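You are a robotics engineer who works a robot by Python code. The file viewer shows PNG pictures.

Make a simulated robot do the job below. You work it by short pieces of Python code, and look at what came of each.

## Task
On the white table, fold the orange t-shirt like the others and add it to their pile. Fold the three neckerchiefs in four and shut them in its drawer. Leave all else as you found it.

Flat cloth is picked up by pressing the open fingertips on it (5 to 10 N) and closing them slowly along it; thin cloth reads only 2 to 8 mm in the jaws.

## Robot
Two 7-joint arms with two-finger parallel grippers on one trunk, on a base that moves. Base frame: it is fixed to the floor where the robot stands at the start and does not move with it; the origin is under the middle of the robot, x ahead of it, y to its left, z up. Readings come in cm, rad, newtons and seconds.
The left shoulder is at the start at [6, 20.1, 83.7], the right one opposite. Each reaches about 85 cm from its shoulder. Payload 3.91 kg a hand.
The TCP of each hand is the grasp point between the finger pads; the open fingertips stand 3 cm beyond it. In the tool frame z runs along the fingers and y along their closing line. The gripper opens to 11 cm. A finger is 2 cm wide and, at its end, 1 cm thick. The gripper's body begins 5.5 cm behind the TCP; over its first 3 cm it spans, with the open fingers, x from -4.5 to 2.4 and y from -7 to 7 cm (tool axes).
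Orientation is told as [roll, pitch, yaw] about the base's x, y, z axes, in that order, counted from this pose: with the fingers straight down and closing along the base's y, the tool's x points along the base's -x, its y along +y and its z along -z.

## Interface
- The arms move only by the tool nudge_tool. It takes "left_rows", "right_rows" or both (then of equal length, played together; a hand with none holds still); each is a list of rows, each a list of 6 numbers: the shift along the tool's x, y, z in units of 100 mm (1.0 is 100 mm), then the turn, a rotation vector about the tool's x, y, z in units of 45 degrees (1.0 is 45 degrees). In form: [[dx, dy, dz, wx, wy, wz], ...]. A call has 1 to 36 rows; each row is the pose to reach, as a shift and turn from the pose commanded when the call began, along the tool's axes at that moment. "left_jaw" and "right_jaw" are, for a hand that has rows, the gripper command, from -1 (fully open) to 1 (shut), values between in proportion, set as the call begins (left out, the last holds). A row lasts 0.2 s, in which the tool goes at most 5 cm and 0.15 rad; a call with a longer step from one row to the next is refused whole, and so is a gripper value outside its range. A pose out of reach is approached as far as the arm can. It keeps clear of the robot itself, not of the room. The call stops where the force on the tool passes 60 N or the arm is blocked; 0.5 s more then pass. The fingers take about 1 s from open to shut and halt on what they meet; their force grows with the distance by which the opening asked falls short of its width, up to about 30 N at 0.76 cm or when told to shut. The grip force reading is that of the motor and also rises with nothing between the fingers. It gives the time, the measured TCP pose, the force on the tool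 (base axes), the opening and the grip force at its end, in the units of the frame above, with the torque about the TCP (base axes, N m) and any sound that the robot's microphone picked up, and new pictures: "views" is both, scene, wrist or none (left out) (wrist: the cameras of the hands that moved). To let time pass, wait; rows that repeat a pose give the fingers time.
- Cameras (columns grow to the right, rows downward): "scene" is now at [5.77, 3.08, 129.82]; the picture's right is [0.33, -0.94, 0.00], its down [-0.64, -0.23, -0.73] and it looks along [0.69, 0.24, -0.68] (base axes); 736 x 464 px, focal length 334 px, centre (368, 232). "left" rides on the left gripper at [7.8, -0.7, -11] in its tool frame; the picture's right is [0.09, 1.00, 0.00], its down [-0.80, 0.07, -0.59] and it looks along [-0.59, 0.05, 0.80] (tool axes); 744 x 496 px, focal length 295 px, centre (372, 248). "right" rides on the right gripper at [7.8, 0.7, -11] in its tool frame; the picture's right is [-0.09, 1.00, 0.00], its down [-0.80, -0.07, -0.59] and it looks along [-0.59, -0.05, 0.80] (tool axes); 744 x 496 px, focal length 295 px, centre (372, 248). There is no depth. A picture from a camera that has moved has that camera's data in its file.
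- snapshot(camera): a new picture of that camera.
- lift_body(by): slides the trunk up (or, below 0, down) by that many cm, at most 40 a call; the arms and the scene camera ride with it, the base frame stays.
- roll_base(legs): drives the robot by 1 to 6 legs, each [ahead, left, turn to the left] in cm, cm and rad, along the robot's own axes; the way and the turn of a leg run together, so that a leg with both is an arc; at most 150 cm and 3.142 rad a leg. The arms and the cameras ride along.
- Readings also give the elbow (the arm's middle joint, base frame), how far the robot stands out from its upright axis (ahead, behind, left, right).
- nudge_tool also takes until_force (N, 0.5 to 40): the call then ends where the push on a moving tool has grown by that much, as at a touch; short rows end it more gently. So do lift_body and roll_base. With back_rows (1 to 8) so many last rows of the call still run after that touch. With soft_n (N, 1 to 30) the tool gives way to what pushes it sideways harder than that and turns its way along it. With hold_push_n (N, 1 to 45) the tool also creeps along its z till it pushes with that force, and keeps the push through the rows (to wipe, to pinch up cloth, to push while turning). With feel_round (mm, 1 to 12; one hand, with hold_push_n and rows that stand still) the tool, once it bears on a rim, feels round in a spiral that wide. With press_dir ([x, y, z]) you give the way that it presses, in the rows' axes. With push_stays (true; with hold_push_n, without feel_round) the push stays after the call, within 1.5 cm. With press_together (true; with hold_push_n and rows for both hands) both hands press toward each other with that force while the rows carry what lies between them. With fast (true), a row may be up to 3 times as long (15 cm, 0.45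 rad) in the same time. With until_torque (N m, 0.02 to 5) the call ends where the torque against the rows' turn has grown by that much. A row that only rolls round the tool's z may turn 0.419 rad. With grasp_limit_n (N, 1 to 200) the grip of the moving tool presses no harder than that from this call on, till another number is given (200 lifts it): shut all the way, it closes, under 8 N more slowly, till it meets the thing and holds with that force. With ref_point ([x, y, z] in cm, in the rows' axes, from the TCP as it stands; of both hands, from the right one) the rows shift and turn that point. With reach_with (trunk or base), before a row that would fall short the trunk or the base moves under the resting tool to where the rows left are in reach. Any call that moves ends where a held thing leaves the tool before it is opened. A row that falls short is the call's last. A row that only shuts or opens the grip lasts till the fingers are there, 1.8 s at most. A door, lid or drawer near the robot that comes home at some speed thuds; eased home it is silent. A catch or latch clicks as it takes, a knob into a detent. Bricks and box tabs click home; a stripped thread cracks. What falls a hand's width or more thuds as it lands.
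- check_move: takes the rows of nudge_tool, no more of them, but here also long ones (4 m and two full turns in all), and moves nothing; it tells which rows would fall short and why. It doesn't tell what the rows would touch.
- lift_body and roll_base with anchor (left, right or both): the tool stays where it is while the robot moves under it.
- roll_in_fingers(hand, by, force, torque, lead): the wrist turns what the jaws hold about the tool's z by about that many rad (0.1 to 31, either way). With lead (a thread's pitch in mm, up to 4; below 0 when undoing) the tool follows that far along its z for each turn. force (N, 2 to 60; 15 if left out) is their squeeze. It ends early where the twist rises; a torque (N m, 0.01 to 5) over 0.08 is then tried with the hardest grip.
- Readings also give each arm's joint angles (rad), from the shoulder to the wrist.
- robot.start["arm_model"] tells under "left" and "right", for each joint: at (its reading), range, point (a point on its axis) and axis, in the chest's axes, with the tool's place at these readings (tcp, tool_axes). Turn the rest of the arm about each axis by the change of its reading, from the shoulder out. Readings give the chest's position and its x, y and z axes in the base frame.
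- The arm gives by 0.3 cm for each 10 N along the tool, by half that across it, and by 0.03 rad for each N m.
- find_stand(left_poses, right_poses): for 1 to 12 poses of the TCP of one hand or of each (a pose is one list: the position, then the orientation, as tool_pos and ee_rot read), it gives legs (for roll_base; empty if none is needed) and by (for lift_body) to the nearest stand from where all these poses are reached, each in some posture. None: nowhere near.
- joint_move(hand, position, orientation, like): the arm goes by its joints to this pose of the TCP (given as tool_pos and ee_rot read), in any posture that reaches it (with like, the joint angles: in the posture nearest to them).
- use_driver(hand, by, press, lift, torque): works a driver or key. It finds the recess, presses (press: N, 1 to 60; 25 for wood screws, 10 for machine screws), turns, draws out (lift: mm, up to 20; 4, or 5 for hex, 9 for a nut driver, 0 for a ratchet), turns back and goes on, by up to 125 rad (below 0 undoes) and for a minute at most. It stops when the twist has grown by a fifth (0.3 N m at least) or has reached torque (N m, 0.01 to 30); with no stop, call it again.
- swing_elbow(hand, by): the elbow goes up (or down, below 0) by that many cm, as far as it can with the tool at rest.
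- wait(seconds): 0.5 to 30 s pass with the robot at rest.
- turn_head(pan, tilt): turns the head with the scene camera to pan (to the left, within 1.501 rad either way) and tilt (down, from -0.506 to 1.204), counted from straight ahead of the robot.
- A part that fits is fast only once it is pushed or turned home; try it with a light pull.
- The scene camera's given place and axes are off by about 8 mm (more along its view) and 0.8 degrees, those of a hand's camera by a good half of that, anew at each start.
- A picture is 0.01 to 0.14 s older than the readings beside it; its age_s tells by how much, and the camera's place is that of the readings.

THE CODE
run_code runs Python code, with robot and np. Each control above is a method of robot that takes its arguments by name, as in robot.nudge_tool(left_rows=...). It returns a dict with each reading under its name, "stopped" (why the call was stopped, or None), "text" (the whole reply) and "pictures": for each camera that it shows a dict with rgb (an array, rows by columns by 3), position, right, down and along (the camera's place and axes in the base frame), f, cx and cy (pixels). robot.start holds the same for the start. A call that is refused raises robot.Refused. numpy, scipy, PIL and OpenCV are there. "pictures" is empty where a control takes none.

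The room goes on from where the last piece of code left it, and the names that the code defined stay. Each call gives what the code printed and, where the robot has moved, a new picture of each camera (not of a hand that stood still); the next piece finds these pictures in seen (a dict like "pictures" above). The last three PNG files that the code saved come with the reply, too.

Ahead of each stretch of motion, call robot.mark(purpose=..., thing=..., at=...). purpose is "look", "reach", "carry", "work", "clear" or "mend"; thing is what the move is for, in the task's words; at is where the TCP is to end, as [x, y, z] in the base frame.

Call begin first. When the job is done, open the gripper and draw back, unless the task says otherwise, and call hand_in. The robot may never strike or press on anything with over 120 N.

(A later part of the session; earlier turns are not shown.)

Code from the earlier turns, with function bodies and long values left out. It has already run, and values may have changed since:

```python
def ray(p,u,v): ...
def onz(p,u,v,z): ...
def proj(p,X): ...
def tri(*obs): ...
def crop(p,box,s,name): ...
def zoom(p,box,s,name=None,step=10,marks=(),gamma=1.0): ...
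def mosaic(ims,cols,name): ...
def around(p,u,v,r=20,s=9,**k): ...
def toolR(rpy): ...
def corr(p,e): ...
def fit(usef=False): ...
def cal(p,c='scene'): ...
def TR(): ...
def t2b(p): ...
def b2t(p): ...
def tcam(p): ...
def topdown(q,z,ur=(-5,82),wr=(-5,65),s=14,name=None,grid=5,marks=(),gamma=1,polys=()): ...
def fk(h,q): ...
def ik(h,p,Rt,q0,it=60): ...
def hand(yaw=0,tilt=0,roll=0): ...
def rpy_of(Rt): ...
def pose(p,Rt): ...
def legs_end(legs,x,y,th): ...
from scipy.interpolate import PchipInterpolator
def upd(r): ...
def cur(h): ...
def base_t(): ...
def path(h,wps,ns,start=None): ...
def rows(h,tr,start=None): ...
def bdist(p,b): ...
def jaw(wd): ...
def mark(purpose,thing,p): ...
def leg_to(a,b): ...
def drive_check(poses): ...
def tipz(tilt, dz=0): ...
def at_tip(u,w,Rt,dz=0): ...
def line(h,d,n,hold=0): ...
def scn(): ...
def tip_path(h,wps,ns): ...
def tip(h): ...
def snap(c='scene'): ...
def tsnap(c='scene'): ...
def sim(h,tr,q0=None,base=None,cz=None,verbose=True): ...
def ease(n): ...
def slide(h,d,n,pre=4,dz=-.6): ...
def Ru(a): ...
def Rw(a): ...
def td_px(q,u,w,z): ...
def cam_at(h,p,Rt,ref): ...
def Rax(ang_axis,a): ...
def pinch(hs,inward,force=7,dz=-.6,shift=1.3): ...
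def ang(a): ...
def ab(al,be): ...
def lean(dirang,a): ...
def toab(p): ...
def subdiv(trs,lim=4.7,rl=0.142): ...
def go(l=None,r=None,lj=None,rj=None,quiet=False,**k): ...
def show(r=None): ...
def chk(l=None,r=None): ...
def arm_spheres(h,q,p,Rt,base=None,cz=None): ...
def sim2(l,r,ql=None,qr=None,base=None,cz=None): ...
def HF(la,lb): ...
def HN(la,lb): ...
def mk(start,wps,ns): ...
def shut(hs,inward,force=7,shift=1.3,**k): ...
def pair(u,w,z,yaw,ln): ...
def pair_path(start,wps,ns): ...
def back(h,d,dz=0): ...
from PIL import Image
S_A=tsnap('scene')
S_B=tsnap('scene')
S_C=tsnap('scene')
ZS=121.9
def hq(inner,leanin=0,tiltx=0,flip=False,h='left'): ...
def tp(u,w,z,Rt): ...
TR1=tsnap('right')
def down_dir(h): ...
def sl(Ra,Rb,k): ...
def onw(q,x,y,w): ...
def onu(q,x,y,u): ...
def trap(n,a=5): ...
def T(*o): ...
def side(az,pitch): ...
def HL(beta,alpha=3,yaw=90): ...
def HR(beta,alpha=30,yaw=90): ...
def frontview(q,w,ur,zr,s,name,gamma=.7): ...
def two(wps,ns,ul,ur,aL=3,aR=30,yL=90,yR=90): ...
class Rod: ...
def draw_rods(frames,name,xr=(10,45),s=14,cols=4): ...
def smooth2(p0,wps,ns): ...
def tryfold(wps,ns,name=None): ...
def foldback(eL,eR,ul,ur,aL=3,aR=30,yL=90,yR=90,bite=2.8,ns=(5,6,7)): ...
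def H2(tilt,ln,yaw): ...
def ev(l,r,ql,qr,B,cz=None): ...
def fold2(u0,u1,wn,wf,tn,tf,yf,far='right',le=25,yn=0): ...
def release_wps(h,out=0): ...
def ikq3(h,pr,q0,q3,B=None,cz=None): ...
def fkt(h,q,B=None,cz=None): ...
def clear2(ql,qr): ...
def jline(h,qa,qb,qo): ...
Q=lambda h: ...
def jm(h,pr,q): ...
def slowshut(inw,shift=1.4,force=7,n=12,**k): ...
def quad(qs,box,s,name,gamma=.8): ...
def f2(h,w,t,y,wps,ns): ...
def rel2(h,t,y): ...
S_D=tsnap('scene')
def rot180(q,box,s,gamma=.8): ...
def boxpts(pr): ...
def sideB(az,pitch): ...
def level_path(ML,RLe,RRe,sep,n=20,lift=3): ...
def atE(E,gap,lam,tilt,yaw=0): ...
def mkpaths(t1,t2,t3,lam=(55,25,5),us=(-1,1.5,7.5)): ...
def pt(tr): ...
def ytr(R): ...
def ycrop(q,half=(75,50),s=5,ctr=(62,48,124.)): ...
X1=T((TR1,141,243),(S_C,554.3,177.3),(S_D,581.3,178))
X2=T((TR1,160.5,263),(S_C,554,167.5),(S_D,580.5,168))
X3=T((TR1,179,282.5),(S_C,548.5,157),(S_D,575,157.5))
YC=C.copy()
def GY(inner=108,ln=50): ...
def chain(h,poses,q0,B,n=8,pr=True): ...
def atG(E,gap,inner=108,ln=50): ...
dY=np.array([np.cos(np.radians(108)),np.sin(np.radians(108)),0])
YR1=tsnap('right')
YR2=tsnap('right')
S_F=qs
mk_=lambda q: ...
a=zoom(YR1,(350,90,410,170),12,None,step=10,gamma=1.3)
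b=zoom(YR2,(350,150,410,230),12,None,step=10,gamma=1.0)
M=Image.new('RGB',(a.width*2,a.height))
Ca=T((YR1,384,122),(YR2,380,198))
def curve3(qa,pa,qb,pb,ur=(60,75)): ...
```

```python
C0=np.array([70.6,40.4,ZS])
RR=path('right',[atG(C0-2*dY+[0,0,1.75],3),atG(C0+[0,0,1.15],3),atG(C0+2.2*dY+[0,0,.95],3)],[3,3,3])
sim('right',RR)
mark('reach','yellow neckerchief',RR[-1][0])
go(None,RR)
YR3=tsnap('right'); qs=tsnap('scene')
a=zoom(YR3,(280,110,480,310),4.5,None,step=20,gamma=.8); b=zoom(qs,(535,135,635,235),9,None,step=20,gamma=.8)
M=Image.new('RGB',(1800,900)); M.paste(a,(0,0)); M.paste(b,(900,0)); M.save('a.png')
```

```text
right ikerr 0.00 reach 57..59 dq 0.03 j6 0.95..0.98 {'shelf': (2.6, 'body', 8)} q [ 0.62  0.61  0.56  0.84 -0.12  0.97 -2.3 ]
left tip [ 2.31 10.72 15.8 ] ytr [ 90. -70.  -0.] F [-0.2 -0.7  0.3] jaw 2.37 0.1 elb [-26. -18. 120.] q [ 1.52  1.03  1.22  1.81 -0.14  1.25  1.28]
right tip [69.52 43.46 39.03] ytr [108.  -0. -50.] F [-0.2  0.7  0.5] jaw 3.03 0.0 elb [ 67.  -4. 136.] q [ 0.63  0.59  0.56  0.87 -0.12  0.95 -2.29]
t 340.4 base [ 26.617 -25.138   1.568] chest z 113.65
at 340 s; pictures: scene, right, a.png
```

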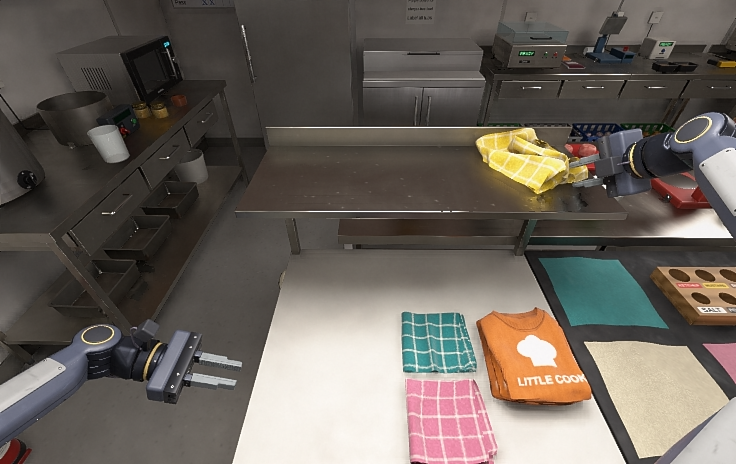

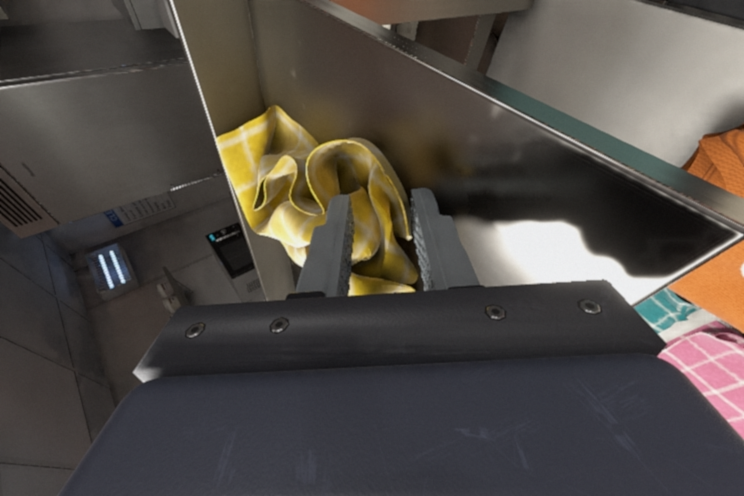

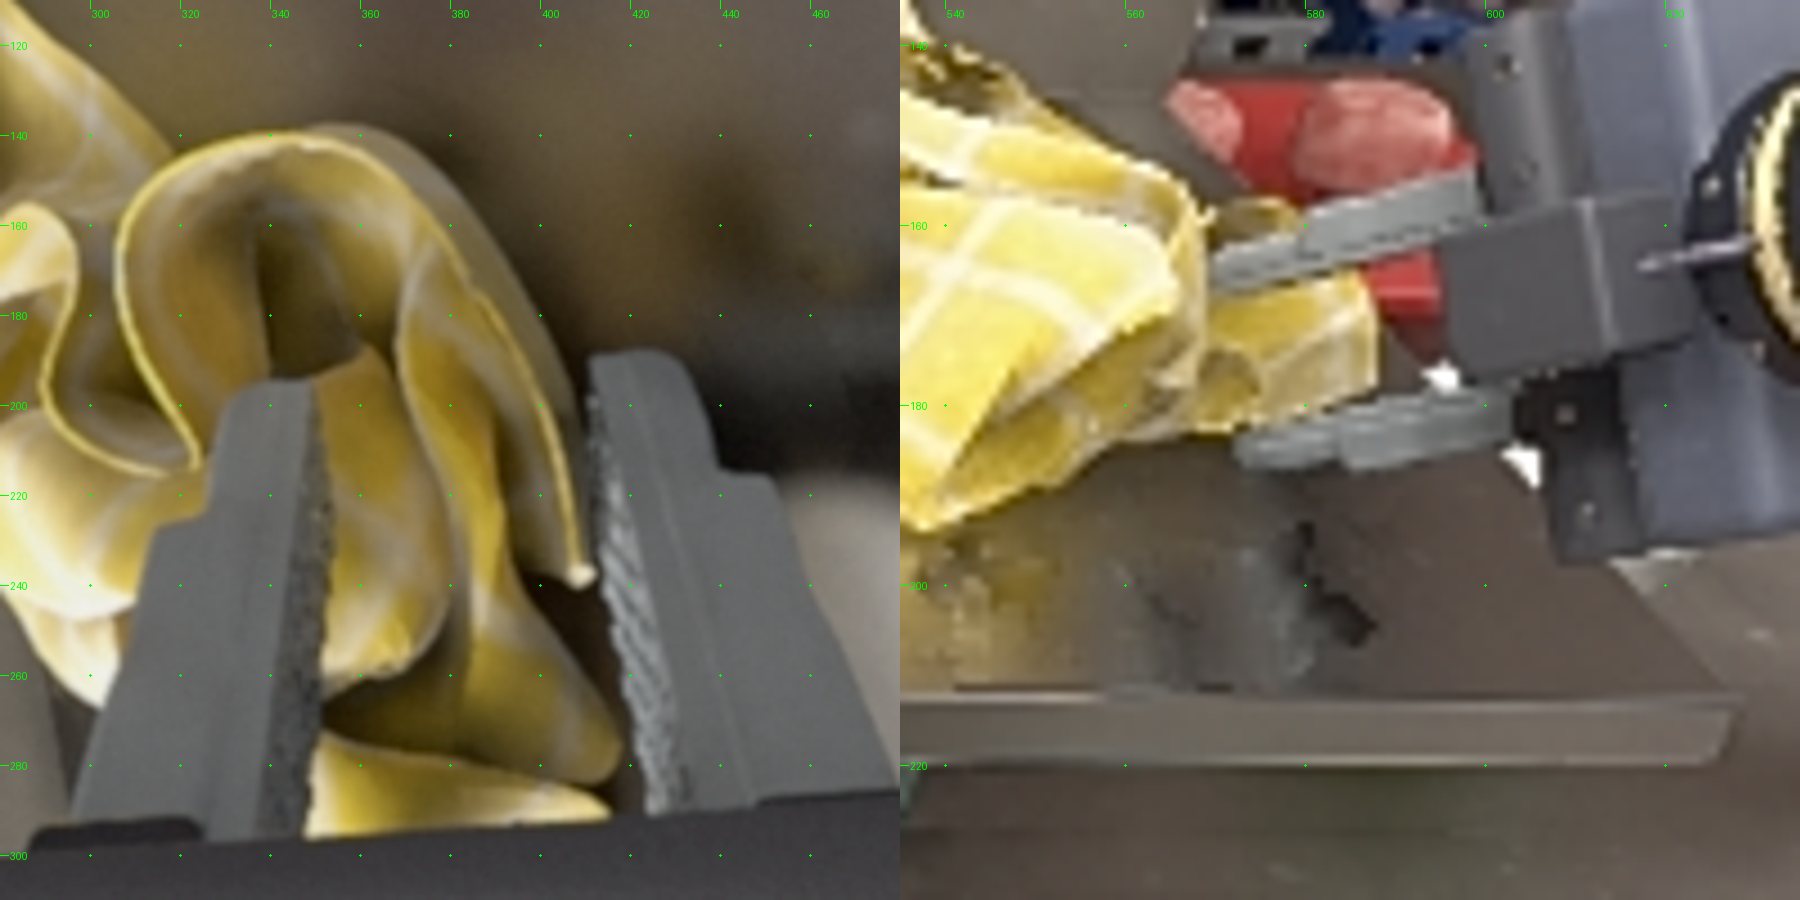

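```python
mark('reach','yellow neckerchief',cur('right')[0])
go(None,[cur('right')],rj=1,grasp_limit_n=20)
YR4=tsnap('right'); zoom(YR4,(280,110,480,310),4,'a.png',step=20,gamma=.8)
RR=path('right',[tp(67,39.5,130,lean(106,52)@hand(106)),tp(56,31,142,lean(100,55)@hand(100)),tp(42,25,148,lean(95,52)@hand(95)),tp(29,20,146,Ru(40)@hand(90)),tp(25,14.5,137,Ru(24)@hand(90)),tp(24,12.5,128.7,Ru(14)@hand(90))],[4,6,5,5,6,6])
sim2([cur('left')]*len(RR),RR); print(len(subdiv({'left':None,'right':RR})['right']))
```

```text
left tip [ 2.3 10.7 15.8] ytr [ 90. -70.  -0.] F [ 0.1 -0.5  0.2] jaw 2.37 0.0 elb [-26. -18. 120.] q [ 1.52  1.03  1.22  1.81 -0.14  1.25  1.28]
right tip [69.52 43.43 39.09] ytr [108.  -0. -50.] F [-0.2  0.4  0.8] jaw 0.18 17.3 elb [ 67.  -4. 136.] q [ 0.63  0.59  0.56  0.87 -0.12  0.94 -2.29]
t 342.5 base [ 26.617 -25.138   1.568] chest z 113.65
left ikerr 0.00 reach 40..40 dq 0.01 j6 1.24..1.24 {} q [ 1.51  1.03  1.21  1.81 -0.15  1.24  1.29]
right ikerr 0.00 reach 51..59 dq 0.14 j6 0.93..1.87 {'shelf': (3.9, 'body', 0)} q [-0.34  0.49  0.9   1.32 -0.74  1.73 -0.43]
arms (27.3, 'sh', 'sh', 31) j7 [ 1.29 -2.28] [ 1.29 -0.43]
32
at 343 s; pictures: scene, right, a.png
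```

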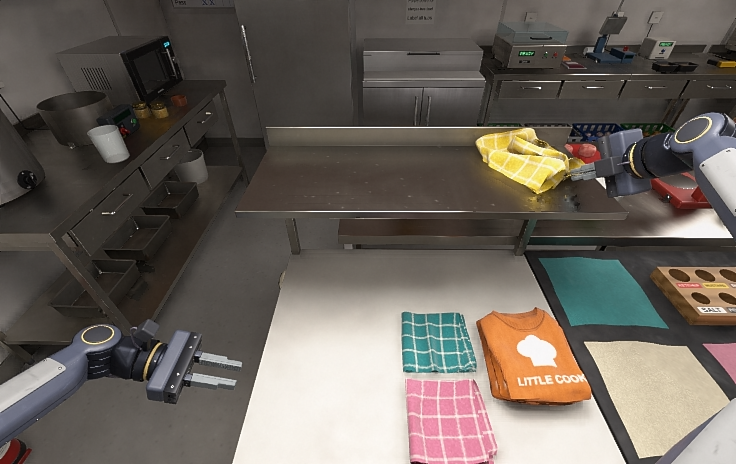

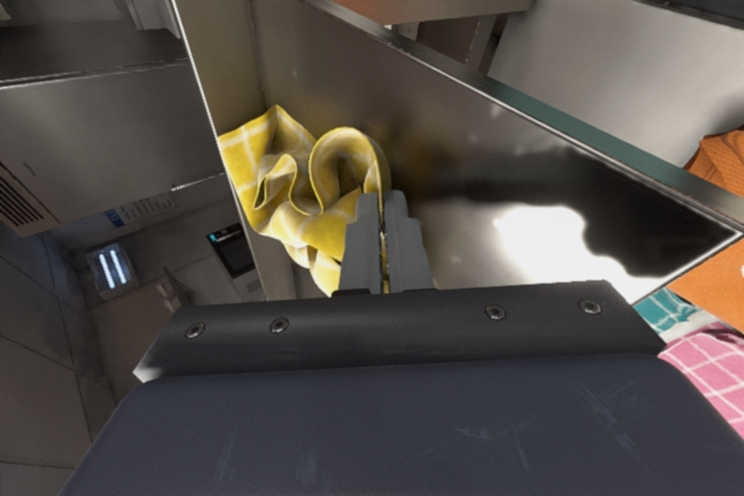

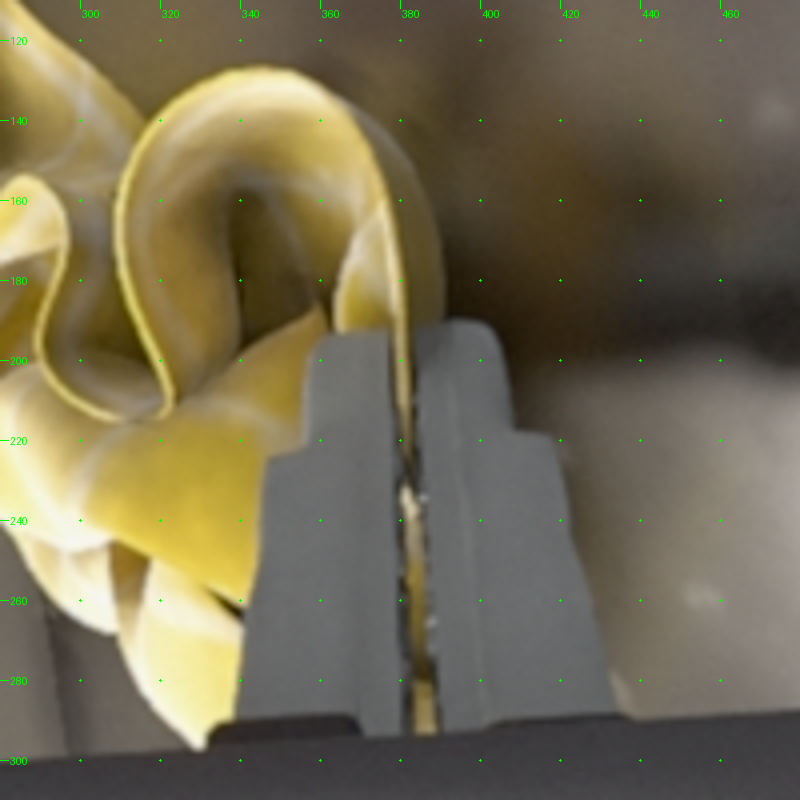

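```python
mark('carry','yellow neckerchief',RR[-1][0])
go(None,RR)
qs=tsnap('scene'); ql=tsnap('left'); qr=tsnap('right')
zoom(qs,(270,170,470,464),3.3,'a.png',step=20,gamma=.9)
Image.fromarray(ql['rgb']).save('b.png')
```

```text
left tip [ 2.22 10.7  15.79] ytr [ 90. -70.  -0.] F [-0.2 -0.8  0.3] jaw 2.37 0.0 elb [-26. -18. 120.] q [ 1.52  1.03  1.22  1.81 -0.14  1.25  1.28]
right tip [24.11 12.48 43.94] ytr [ 90.  -0. -14.] F [0.1 0.5 0. ] jaw 0.18 17.7 elb [ 52.  -4. 144.] q [-0.35  0.49  0.9   1.32 -0.73  1.74 -0.43]
t 350.1 base [ 26.617 -25.138   1.568] chest z 113.66
at 350 s; pictures: scene, right, a.png, b.png
```

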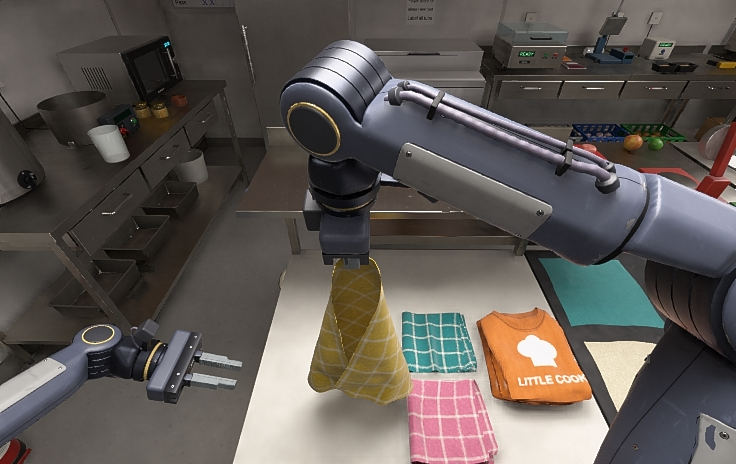

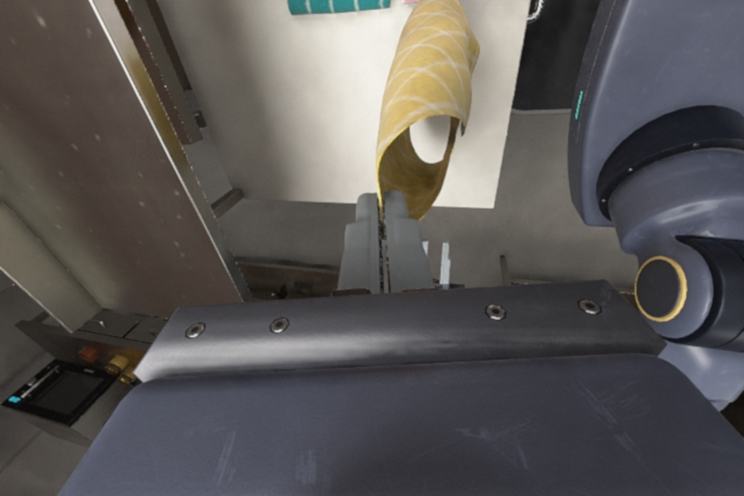

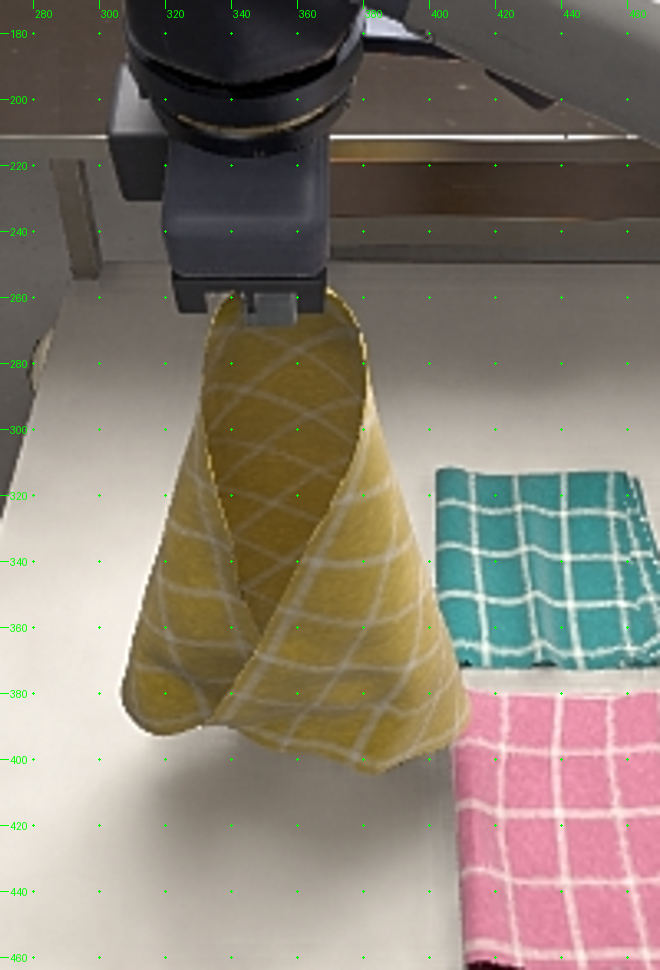

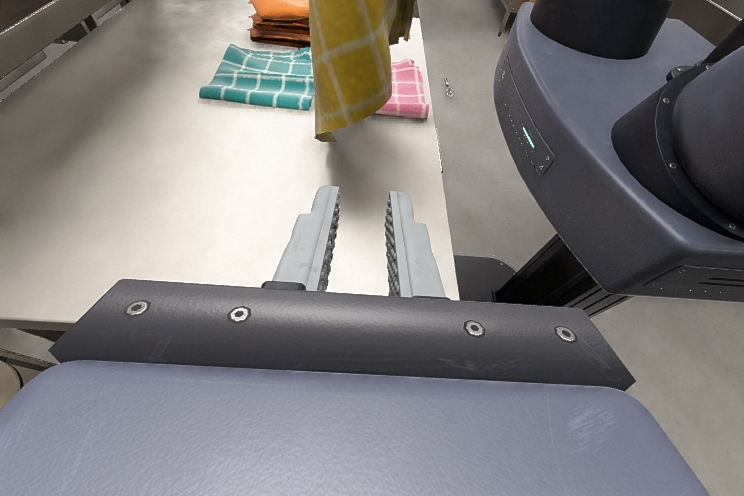

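```python
qs2=tsnap('scene'); ql2=tsnap('left'); qr2=tsnap('right')
print(np.abs(qs2['rgb'].astype(int)-qs['rgb'])[260:410,300:415].mean(), np.abs(ql2['rgb'].astype(int)-ql['rgb'])[0:145,305:420].mean())
a=zoom(qs2,(295,300,425,420),7,None,step=20,gamma=.7); b=zoom(ql2,(295,0,435,150),5.6,None,step=20,gamma=.6)
M=Image.new('RGB',(a.width+b.width,840)); M.paste(a,(0,0)); M.paste(b,(a.width,0)); M.save('a.png')
zoom(qr2,(360,0,500,230),4.5,'b.png',step=20,gamma=.8)
```

```text
7.822705314009662 21.22216891554223
at 352 s; pictures: a.png, b.png
```

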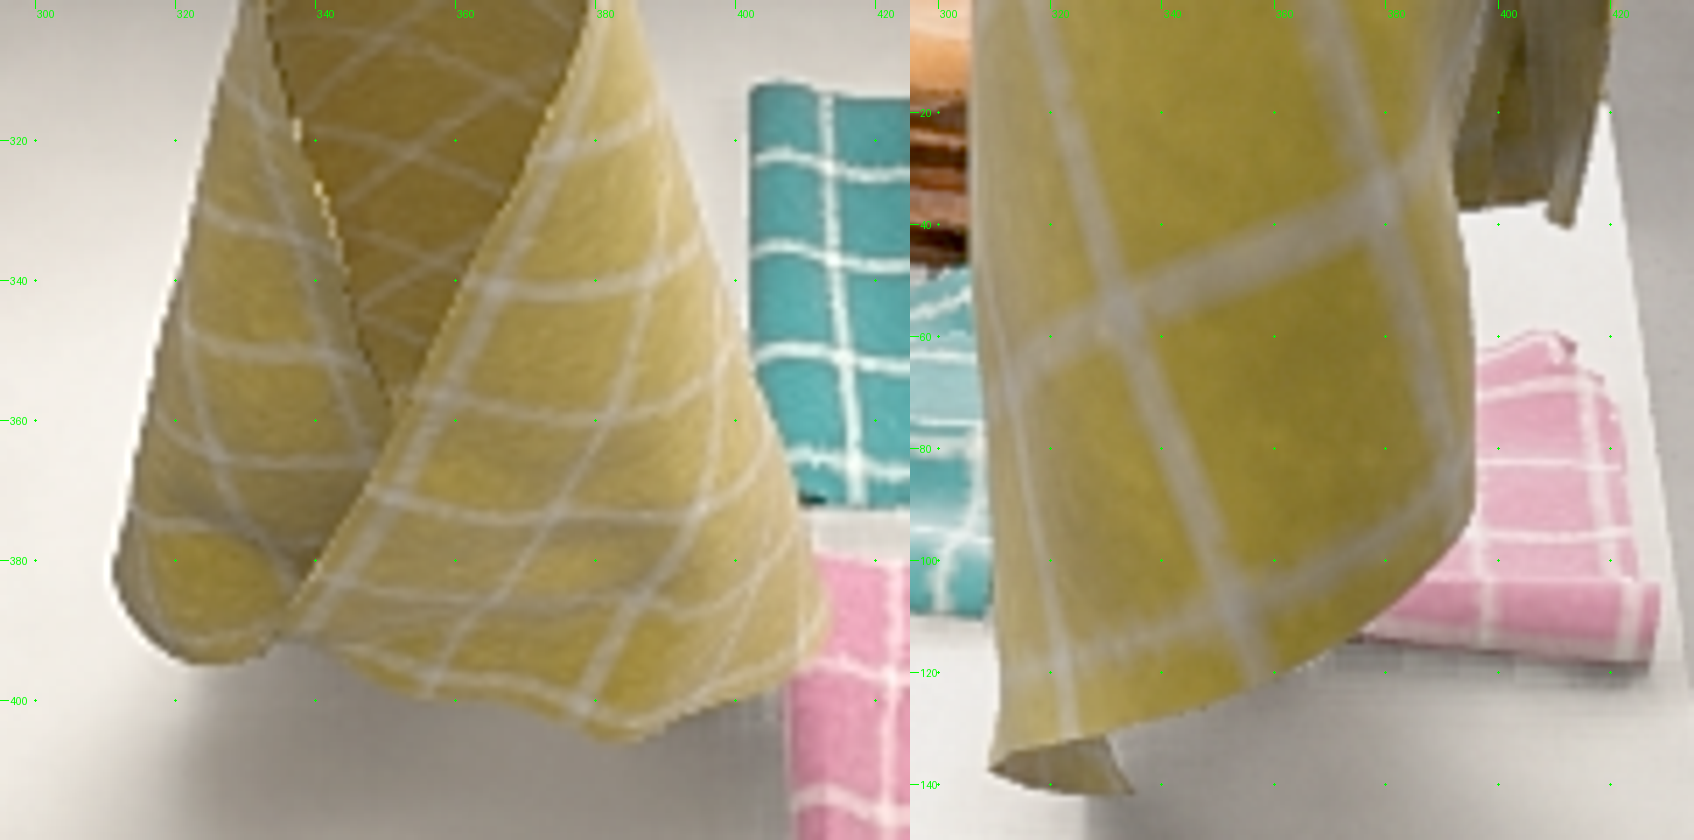

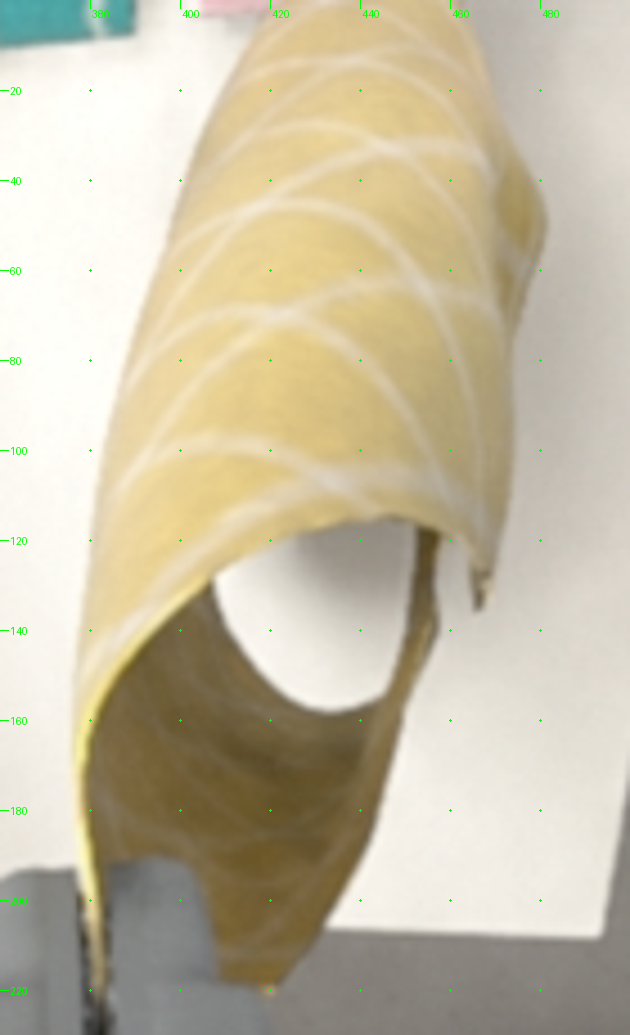

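```python
CA=T((ql2,412,40.5),(qs2,335,389),(qr2,466.5,135.5))
Bt=T((ql2,335,141.5),(qs2,335,389)) if False else None
print('bottom',[np.round(onu(ql2,335,141.5,u),1) for u in (24,26,28,30)])
import time
def ymask(q): 
    a=q['rgb'].astype(float); return (a[...,0]-a[...,2]>35)&(a[...,1]-a[...,2]>30)&(a[...,0]<a[...,1]*1.35)
for i in range(6):
    q=tsnap('left'); m=ymask(q)[20:30,280:450]; xs=np.where(m.mean(0)>.5)[0]; print(round(float(q.get('time',0) or 0),2),xs.min()+280,xs.max()+280); time.sleep(.15)
```

```text
[ 20.08   7.66 101.77] [[-0.3, -2.1], [-1.7, 1.3], [-1.0, -1.9]]
bottom [array([24. , 14.6, 88.1]), array([26. , 14.8, 86.5]), array([28., 15., 85.]), array([30. , 15.3, 83.5])]
0.0 309 391
0.0 309 391
0.0 309 391
0.0 309 391
0.0 309 392
0.0 309 391
at 354 s; pictures: none, as the robot has not moved
```

```python
qs2=tsnap('scene'); ql2=tsnap('left'); qr2=tsnap('right')
a=zoom(qs2,(315,350,375,410),10,None,step=10,gamma=.7); b=zoom(ql2,(375,0,435,60),10,None,step=10,gamma=.6); c=zoom(qr2,(430,100,490,160),10,None,step=10,gamma=.7)
M=Image.new('RGB',(1800,600)); M.paste(a,(0,0)); M.paste(b,(600,0)); M.paste(c,(1200,0)); M.save('a.png')
```

```text
at 354 s; pictures: a.png
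```

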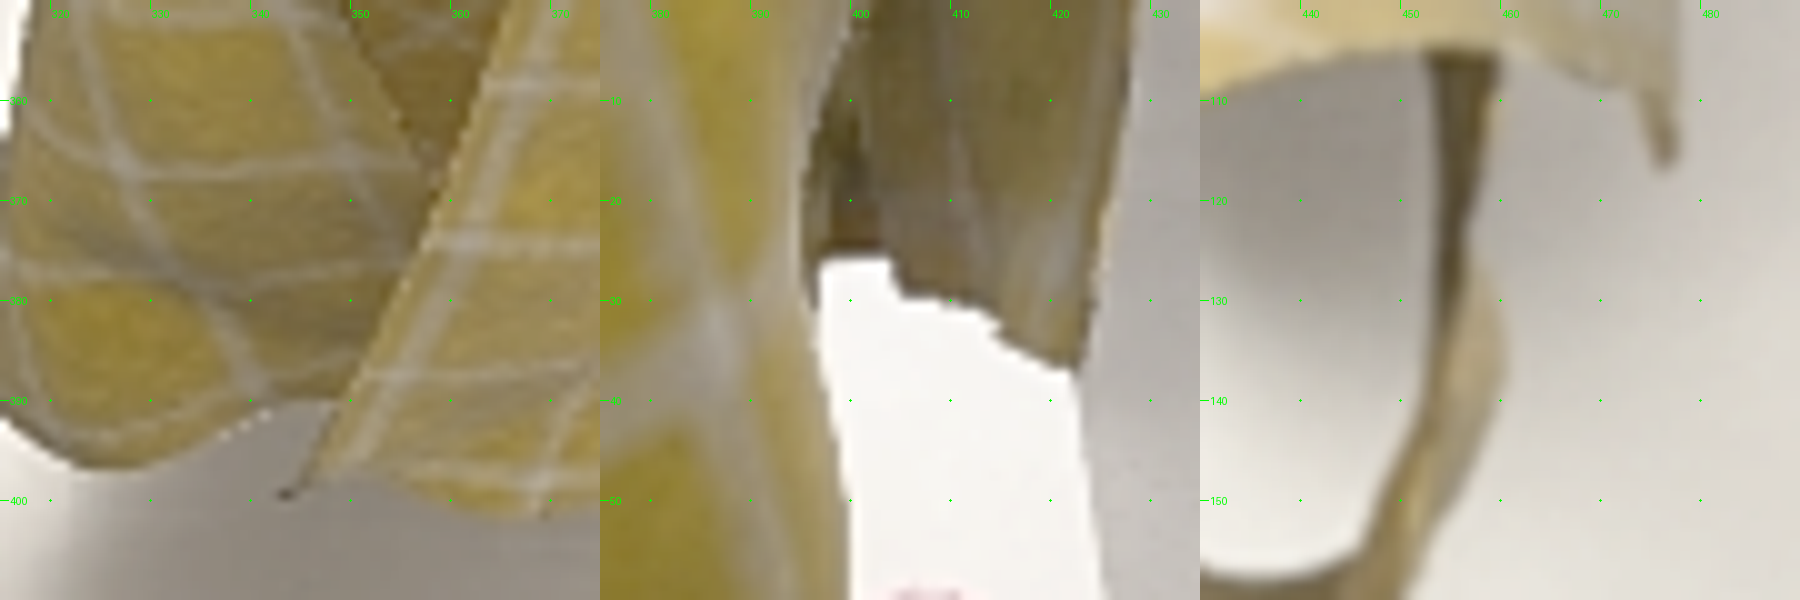

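```python
CA2=T((ql2,422.5,37),(qs2,343,399.7),(qr2,476.5,117))
Cm=(CA+CA2)/2-[0,0,2.4]; print(Cm)
Rs=side(5,15)
LL=path('left',[tp(*(Cm+[0,0,1.2]-Rs[:,2]*7),Rs)],[8]); LL=[(cur('left')[0]+(LL[-1][0]-cur('left')[0])*k,sl(cur('left')[1],Rs,k)) for k in ease(8)]
p,R=cur('right'); RR=[(p+[0,0,-2.4*k],R) for k in ease(8)]
sim2(LL,RR)
print(boxpts(LL[-1]).min(0).round(1),boxpts(LL[-1]).max(0).round(1))
```

```text
[ 21.89   6.45 101.21] [[0.6, 0.9], [0.3, -0.8], [0.5, 0.2]]
[20.989  7.057 99.091]
left ikerr 0.00 reach 29..40 dq 0.09 j6 0.77..1.22 {} q [ 1.54  1.07  1.23  2.24 -0.1   0.77  1.33]
right ikerr 0.00 reach 50..51 dq 0.02 j6 1.67..1.74 {} q [-0.31  0.49  0.89  1.4  -0.72  1.67 -0.41]
arms (22.2, 'cam', 'fi', 7) j7 [ 1.29 -0.43] [ 1.33 -0.41]
[  1.4  -1.6 100. ] [  7.3  12.8 107.4]
at 354 s; pictures: none, as the robot has not moved
```

```python
mark('reach','yellow neckerchief (second corner)',LL[-1][0])
go(LL,RR)
def trio():
    global qs,ql,qr
    qs=tsnap('scene'); ql=tsnap('left'); qr=tsnap('right')
trio()
a=zoom(qs,(280,330,420,430),6,None,step=10,gamma=.7); b=zoom(ql,(290,20,490,220),4,None,step=20,gamma=.6)
M=Image.new('RGB',(a.width+b.width,800)); M.paste(a,(0,0)); M.paste(b,(a.width,0)); M.save('a.png')
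```

```text
left tip [14.45  6.42 17.11] ytr [ 96. -75.   1.] F [-0.  -0.8  0.3] jaw 2.37 0.2 elb [-26. -18. 119.] q [ 1.55  1.07  1.24  2.24 -0.1   0.77  1.34]
right tip [24.11 12.47 41.55] ytr [ 90.  -0. -14.] F [ 0.4  0.  -0.3] jaw 0.18 17.8 elb [ 53.  -4. 144.] q [-0.32  0.48  0.89  1.4  -0.72  1.67 -0.4 ]
t 356.8 base [ 26.617 -25.138   1.568] chest z 113.69
at 357 s; pictures: scene, right, left, a.png
```

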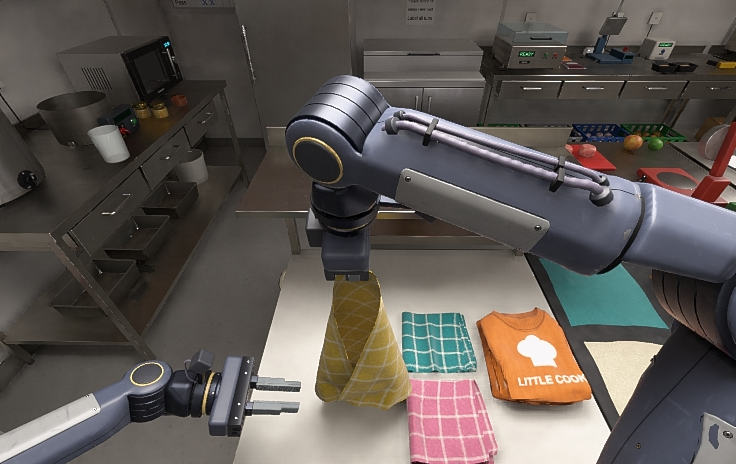

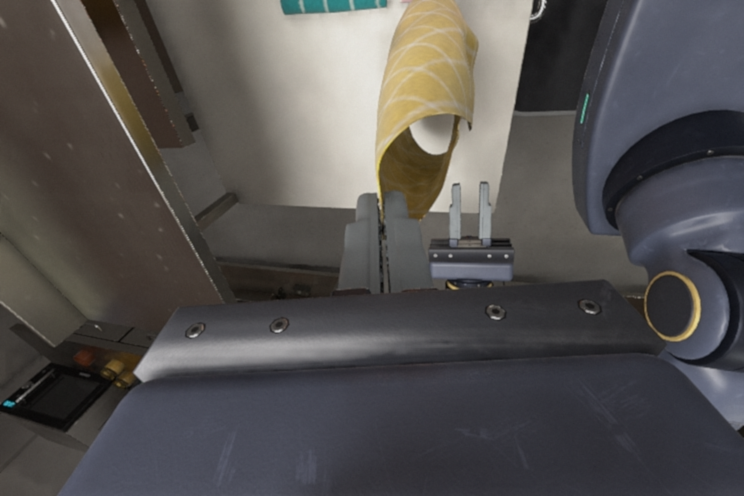

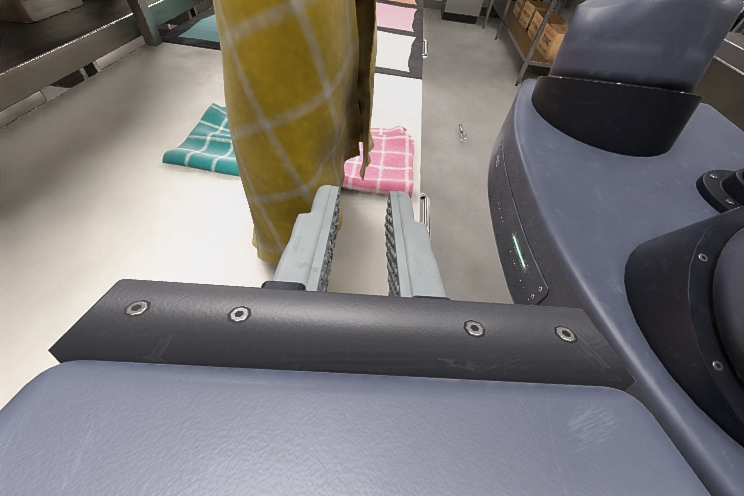

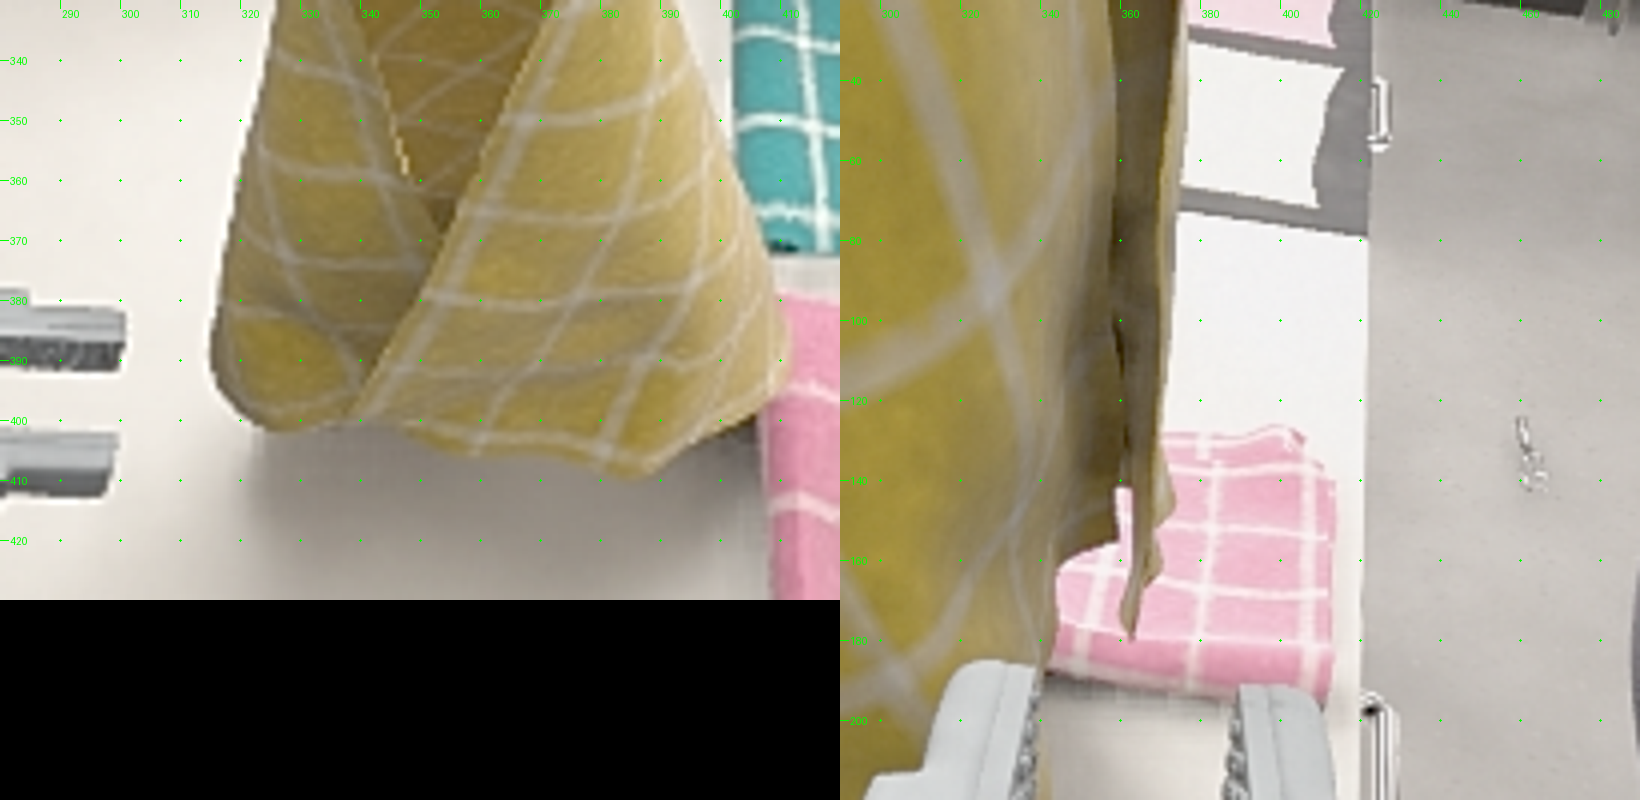

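```python
time.sleep(1.0); trio()
a=zoom(qs,(315,360,375,420),10,None,step=10,gamma=.7); b=zoom(ql,(325,120,405,200),7.5,None,step=10,gamma=.6); c=zoom(qr,(435,100,495,160),10,None,step=10,gamma=.7)
M=Image.new('RGB',(1800,600)); M.paste(a,(0,0)); M.paste(b,(600,0)); M.paste(c,(1200,0)); M.save('a.png')
```

```text
at 357 s; pictures: a.png
```

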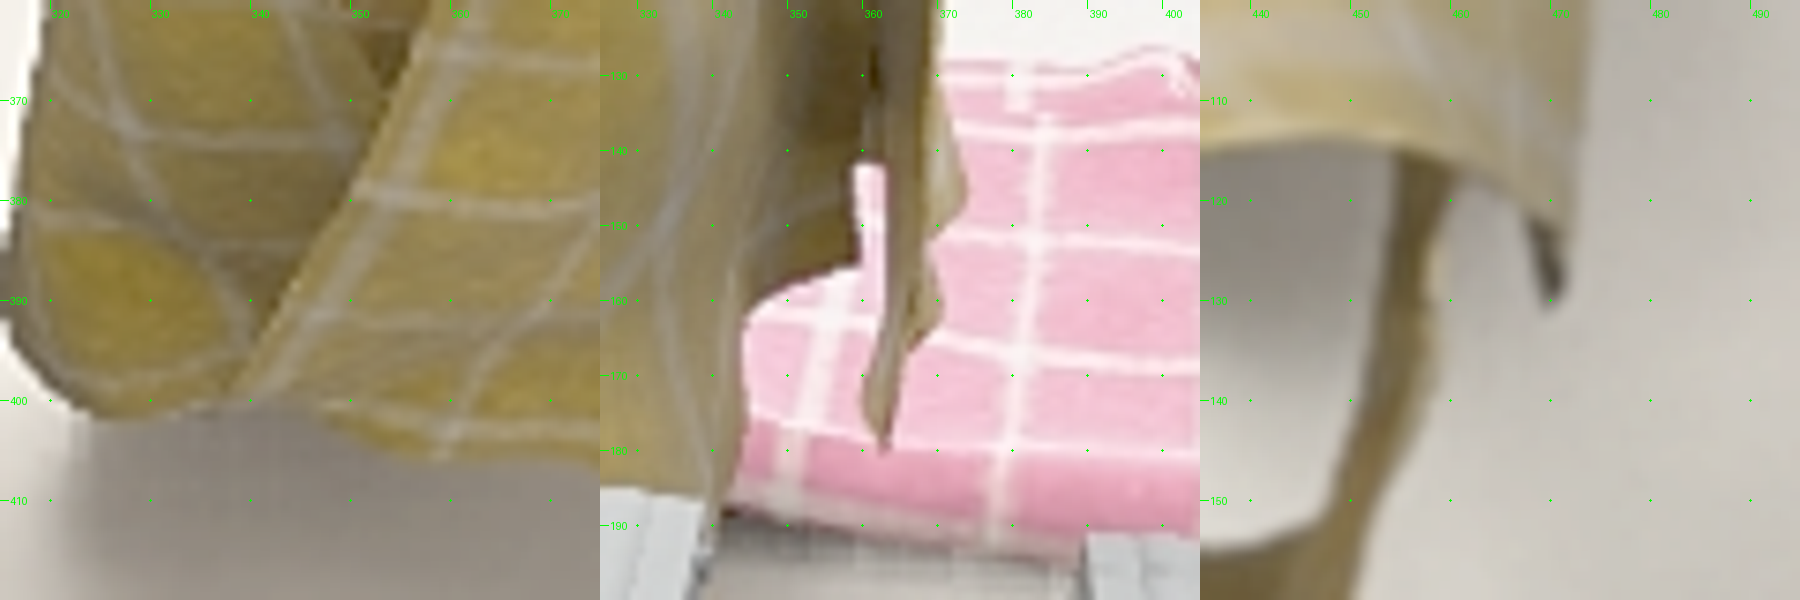

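```python
CA=T((ql,363,180.5),(qs,336.5,400.5),(qr,470,131))
T((ql,363,180.5),(qr,470,131)); T((ql,363,180.5),(qs,336.5,400.5))
pL,RL=cur('left'); print('in tool',(RL.T@(CA-pL)).round(2))
# edges from the scene camera on the flap's plane
for px in [(342,391),(350,378),(357,364),(346,401),(352,404),(359,406.3),(372,406)]:
    X=onw(qs,*px,CA[1]); print(px,X.round(1),np.round(proj(ql,X)),np.round(proj(qr,X)))
for px in [(459,132),(458,142),(455,150)]: print('B',[np.round(onz(qr,*px,z),1) for z in (96,99,102)])
print('B left cam',[np.round(onu(ql,345,160,u),1) for u in (19,21,23)],[np.round(onu(ql,359,150,u),1) for u in (23,25,27)])
```

```text
[20.39  7.11 99.01] [[0.2, -0.3], [-0.7, -0.1], [0.1, -1.0]]
[20.28  7.11 99.07] [[0.0, -0.0], [-0.0, 0.0]]
[20.51  7.14 98.89] [[-0.1, -0.1], [0.0, 0.1]]
in tool [-1.4  -0.2   9.56]
(342, 391) [ 21.7   7.1 102.8] [370. 121.] [472. 127.]
(350, 378) [ 23.3   7.1 107.4] [380.  27.] [475. 124.]
(357, 364) [ 24.6   7.1 111.9] [394. -97.] [478. 123.]
(346, 401) [22.2  7.1 98.8] [366. 167.] [472. 114.]
(352, 404) [23.3  7.1 97.6] [366. 172.] [472. 103.]
(359, 406.3) [24.5  7.1 96.7] [367. 172.] [473.  91.]
(372, 406) [26.9  7.1 96.9] [371. 154.] [475.  69.]
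B [array([19.3,  8.4, 96. ]), array([20.2,  8.5, 99. ]), array([ 21. ,   8.5, 102. ])]
B [array([17.9,  8.4, 96. ]), array([18.9,  8.5, 99. ]), array([ 19.8,   8.5, 102. ])]
B [array([16.8,  8.8, 96. ]), array([17.8,  8.8, 99. ]), array([ 18.8,   8.8, 102. ])]
B left cam [array([ 19. ,   8.3, 101.5]), array([ 21. ,   8.6, 100.1]), array([23. ,  8.9, 98.6])] [array([23. ,  7.8, 99.7]), array([25. ,  8. , 98.4]), array([27. ,  8.2, 97. ])]
at 357 s; pictures: none, as the robot has not moved
```

```python
Rs=side(3,17)
tg=np.array([23.1,6.52,99.6]); p0,R0_=cur('left'); pe=tp(*tg,Rs)[0]
LL=[(p0+(pe-p0)*k,sl(R0_,Rs,min(1,k*2))) for k in trap(8,2)]
sim2(LL,[cur('right')]*8)
mark('reach','yellow neckerchief (second corner)',pe)
go(LL,None)
trio()
a=zoom(qs,(300,360,400,440),7.5,None,step=10,gamma=.7); b=zoom(ql,(290,100,450,300),3,None,step=20,gamma=.6); c=zoom(qr,(425,80,505,180),6,None,step=10,gamma=.7)
M=Image.new('RGB',(1710,600)); M.paste(a,(0,0)); M.paste(b,(750,0)); M.paste(c,(1230,0)); M.save('a.png')
```

```text
left ikerr 0.00 reach 26..28 dq 0.06 j6 0.42..0.74 {} q [ 1.22  1.15  1.07  2.31 -0.17  0.42  1.41]
right ikerr 0.00 reach 50..50 dq 0.01 j6 1.67..1.67 {} q [-0.31  0.48  0.89  1.4  -0.72  1.67 -0.41]
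arms (16.7, 'cam', 'fi', 7) j7 [ 1.35 -0.41] [ 1.41 -0.41]
left tip [23.11  6.56 14.71] ytr [ 93. -73.  -0.] F [-0.3 -0.4  0.3] jaw 2.37 0.1 elb [-25.  -9. 117.] q [ 1.23  1.13  1.08  2.32 -0.13  0.42  1.37]
right tip [24.14 12.48 41.55] ytr [ 90.  -0. -14.] F [ 0.4  0.1 -0.3] jaw 0.18 18.5 elb [ 53.  -4. 144.] q [-0.32  0.48  0.89  1.4  -0.72  1.67 -0.4 ]
t 358.6 base [ 26.617 -25.138   1.568] chest z 113.68
at 359 s; pictures: scene, left, a.png
```

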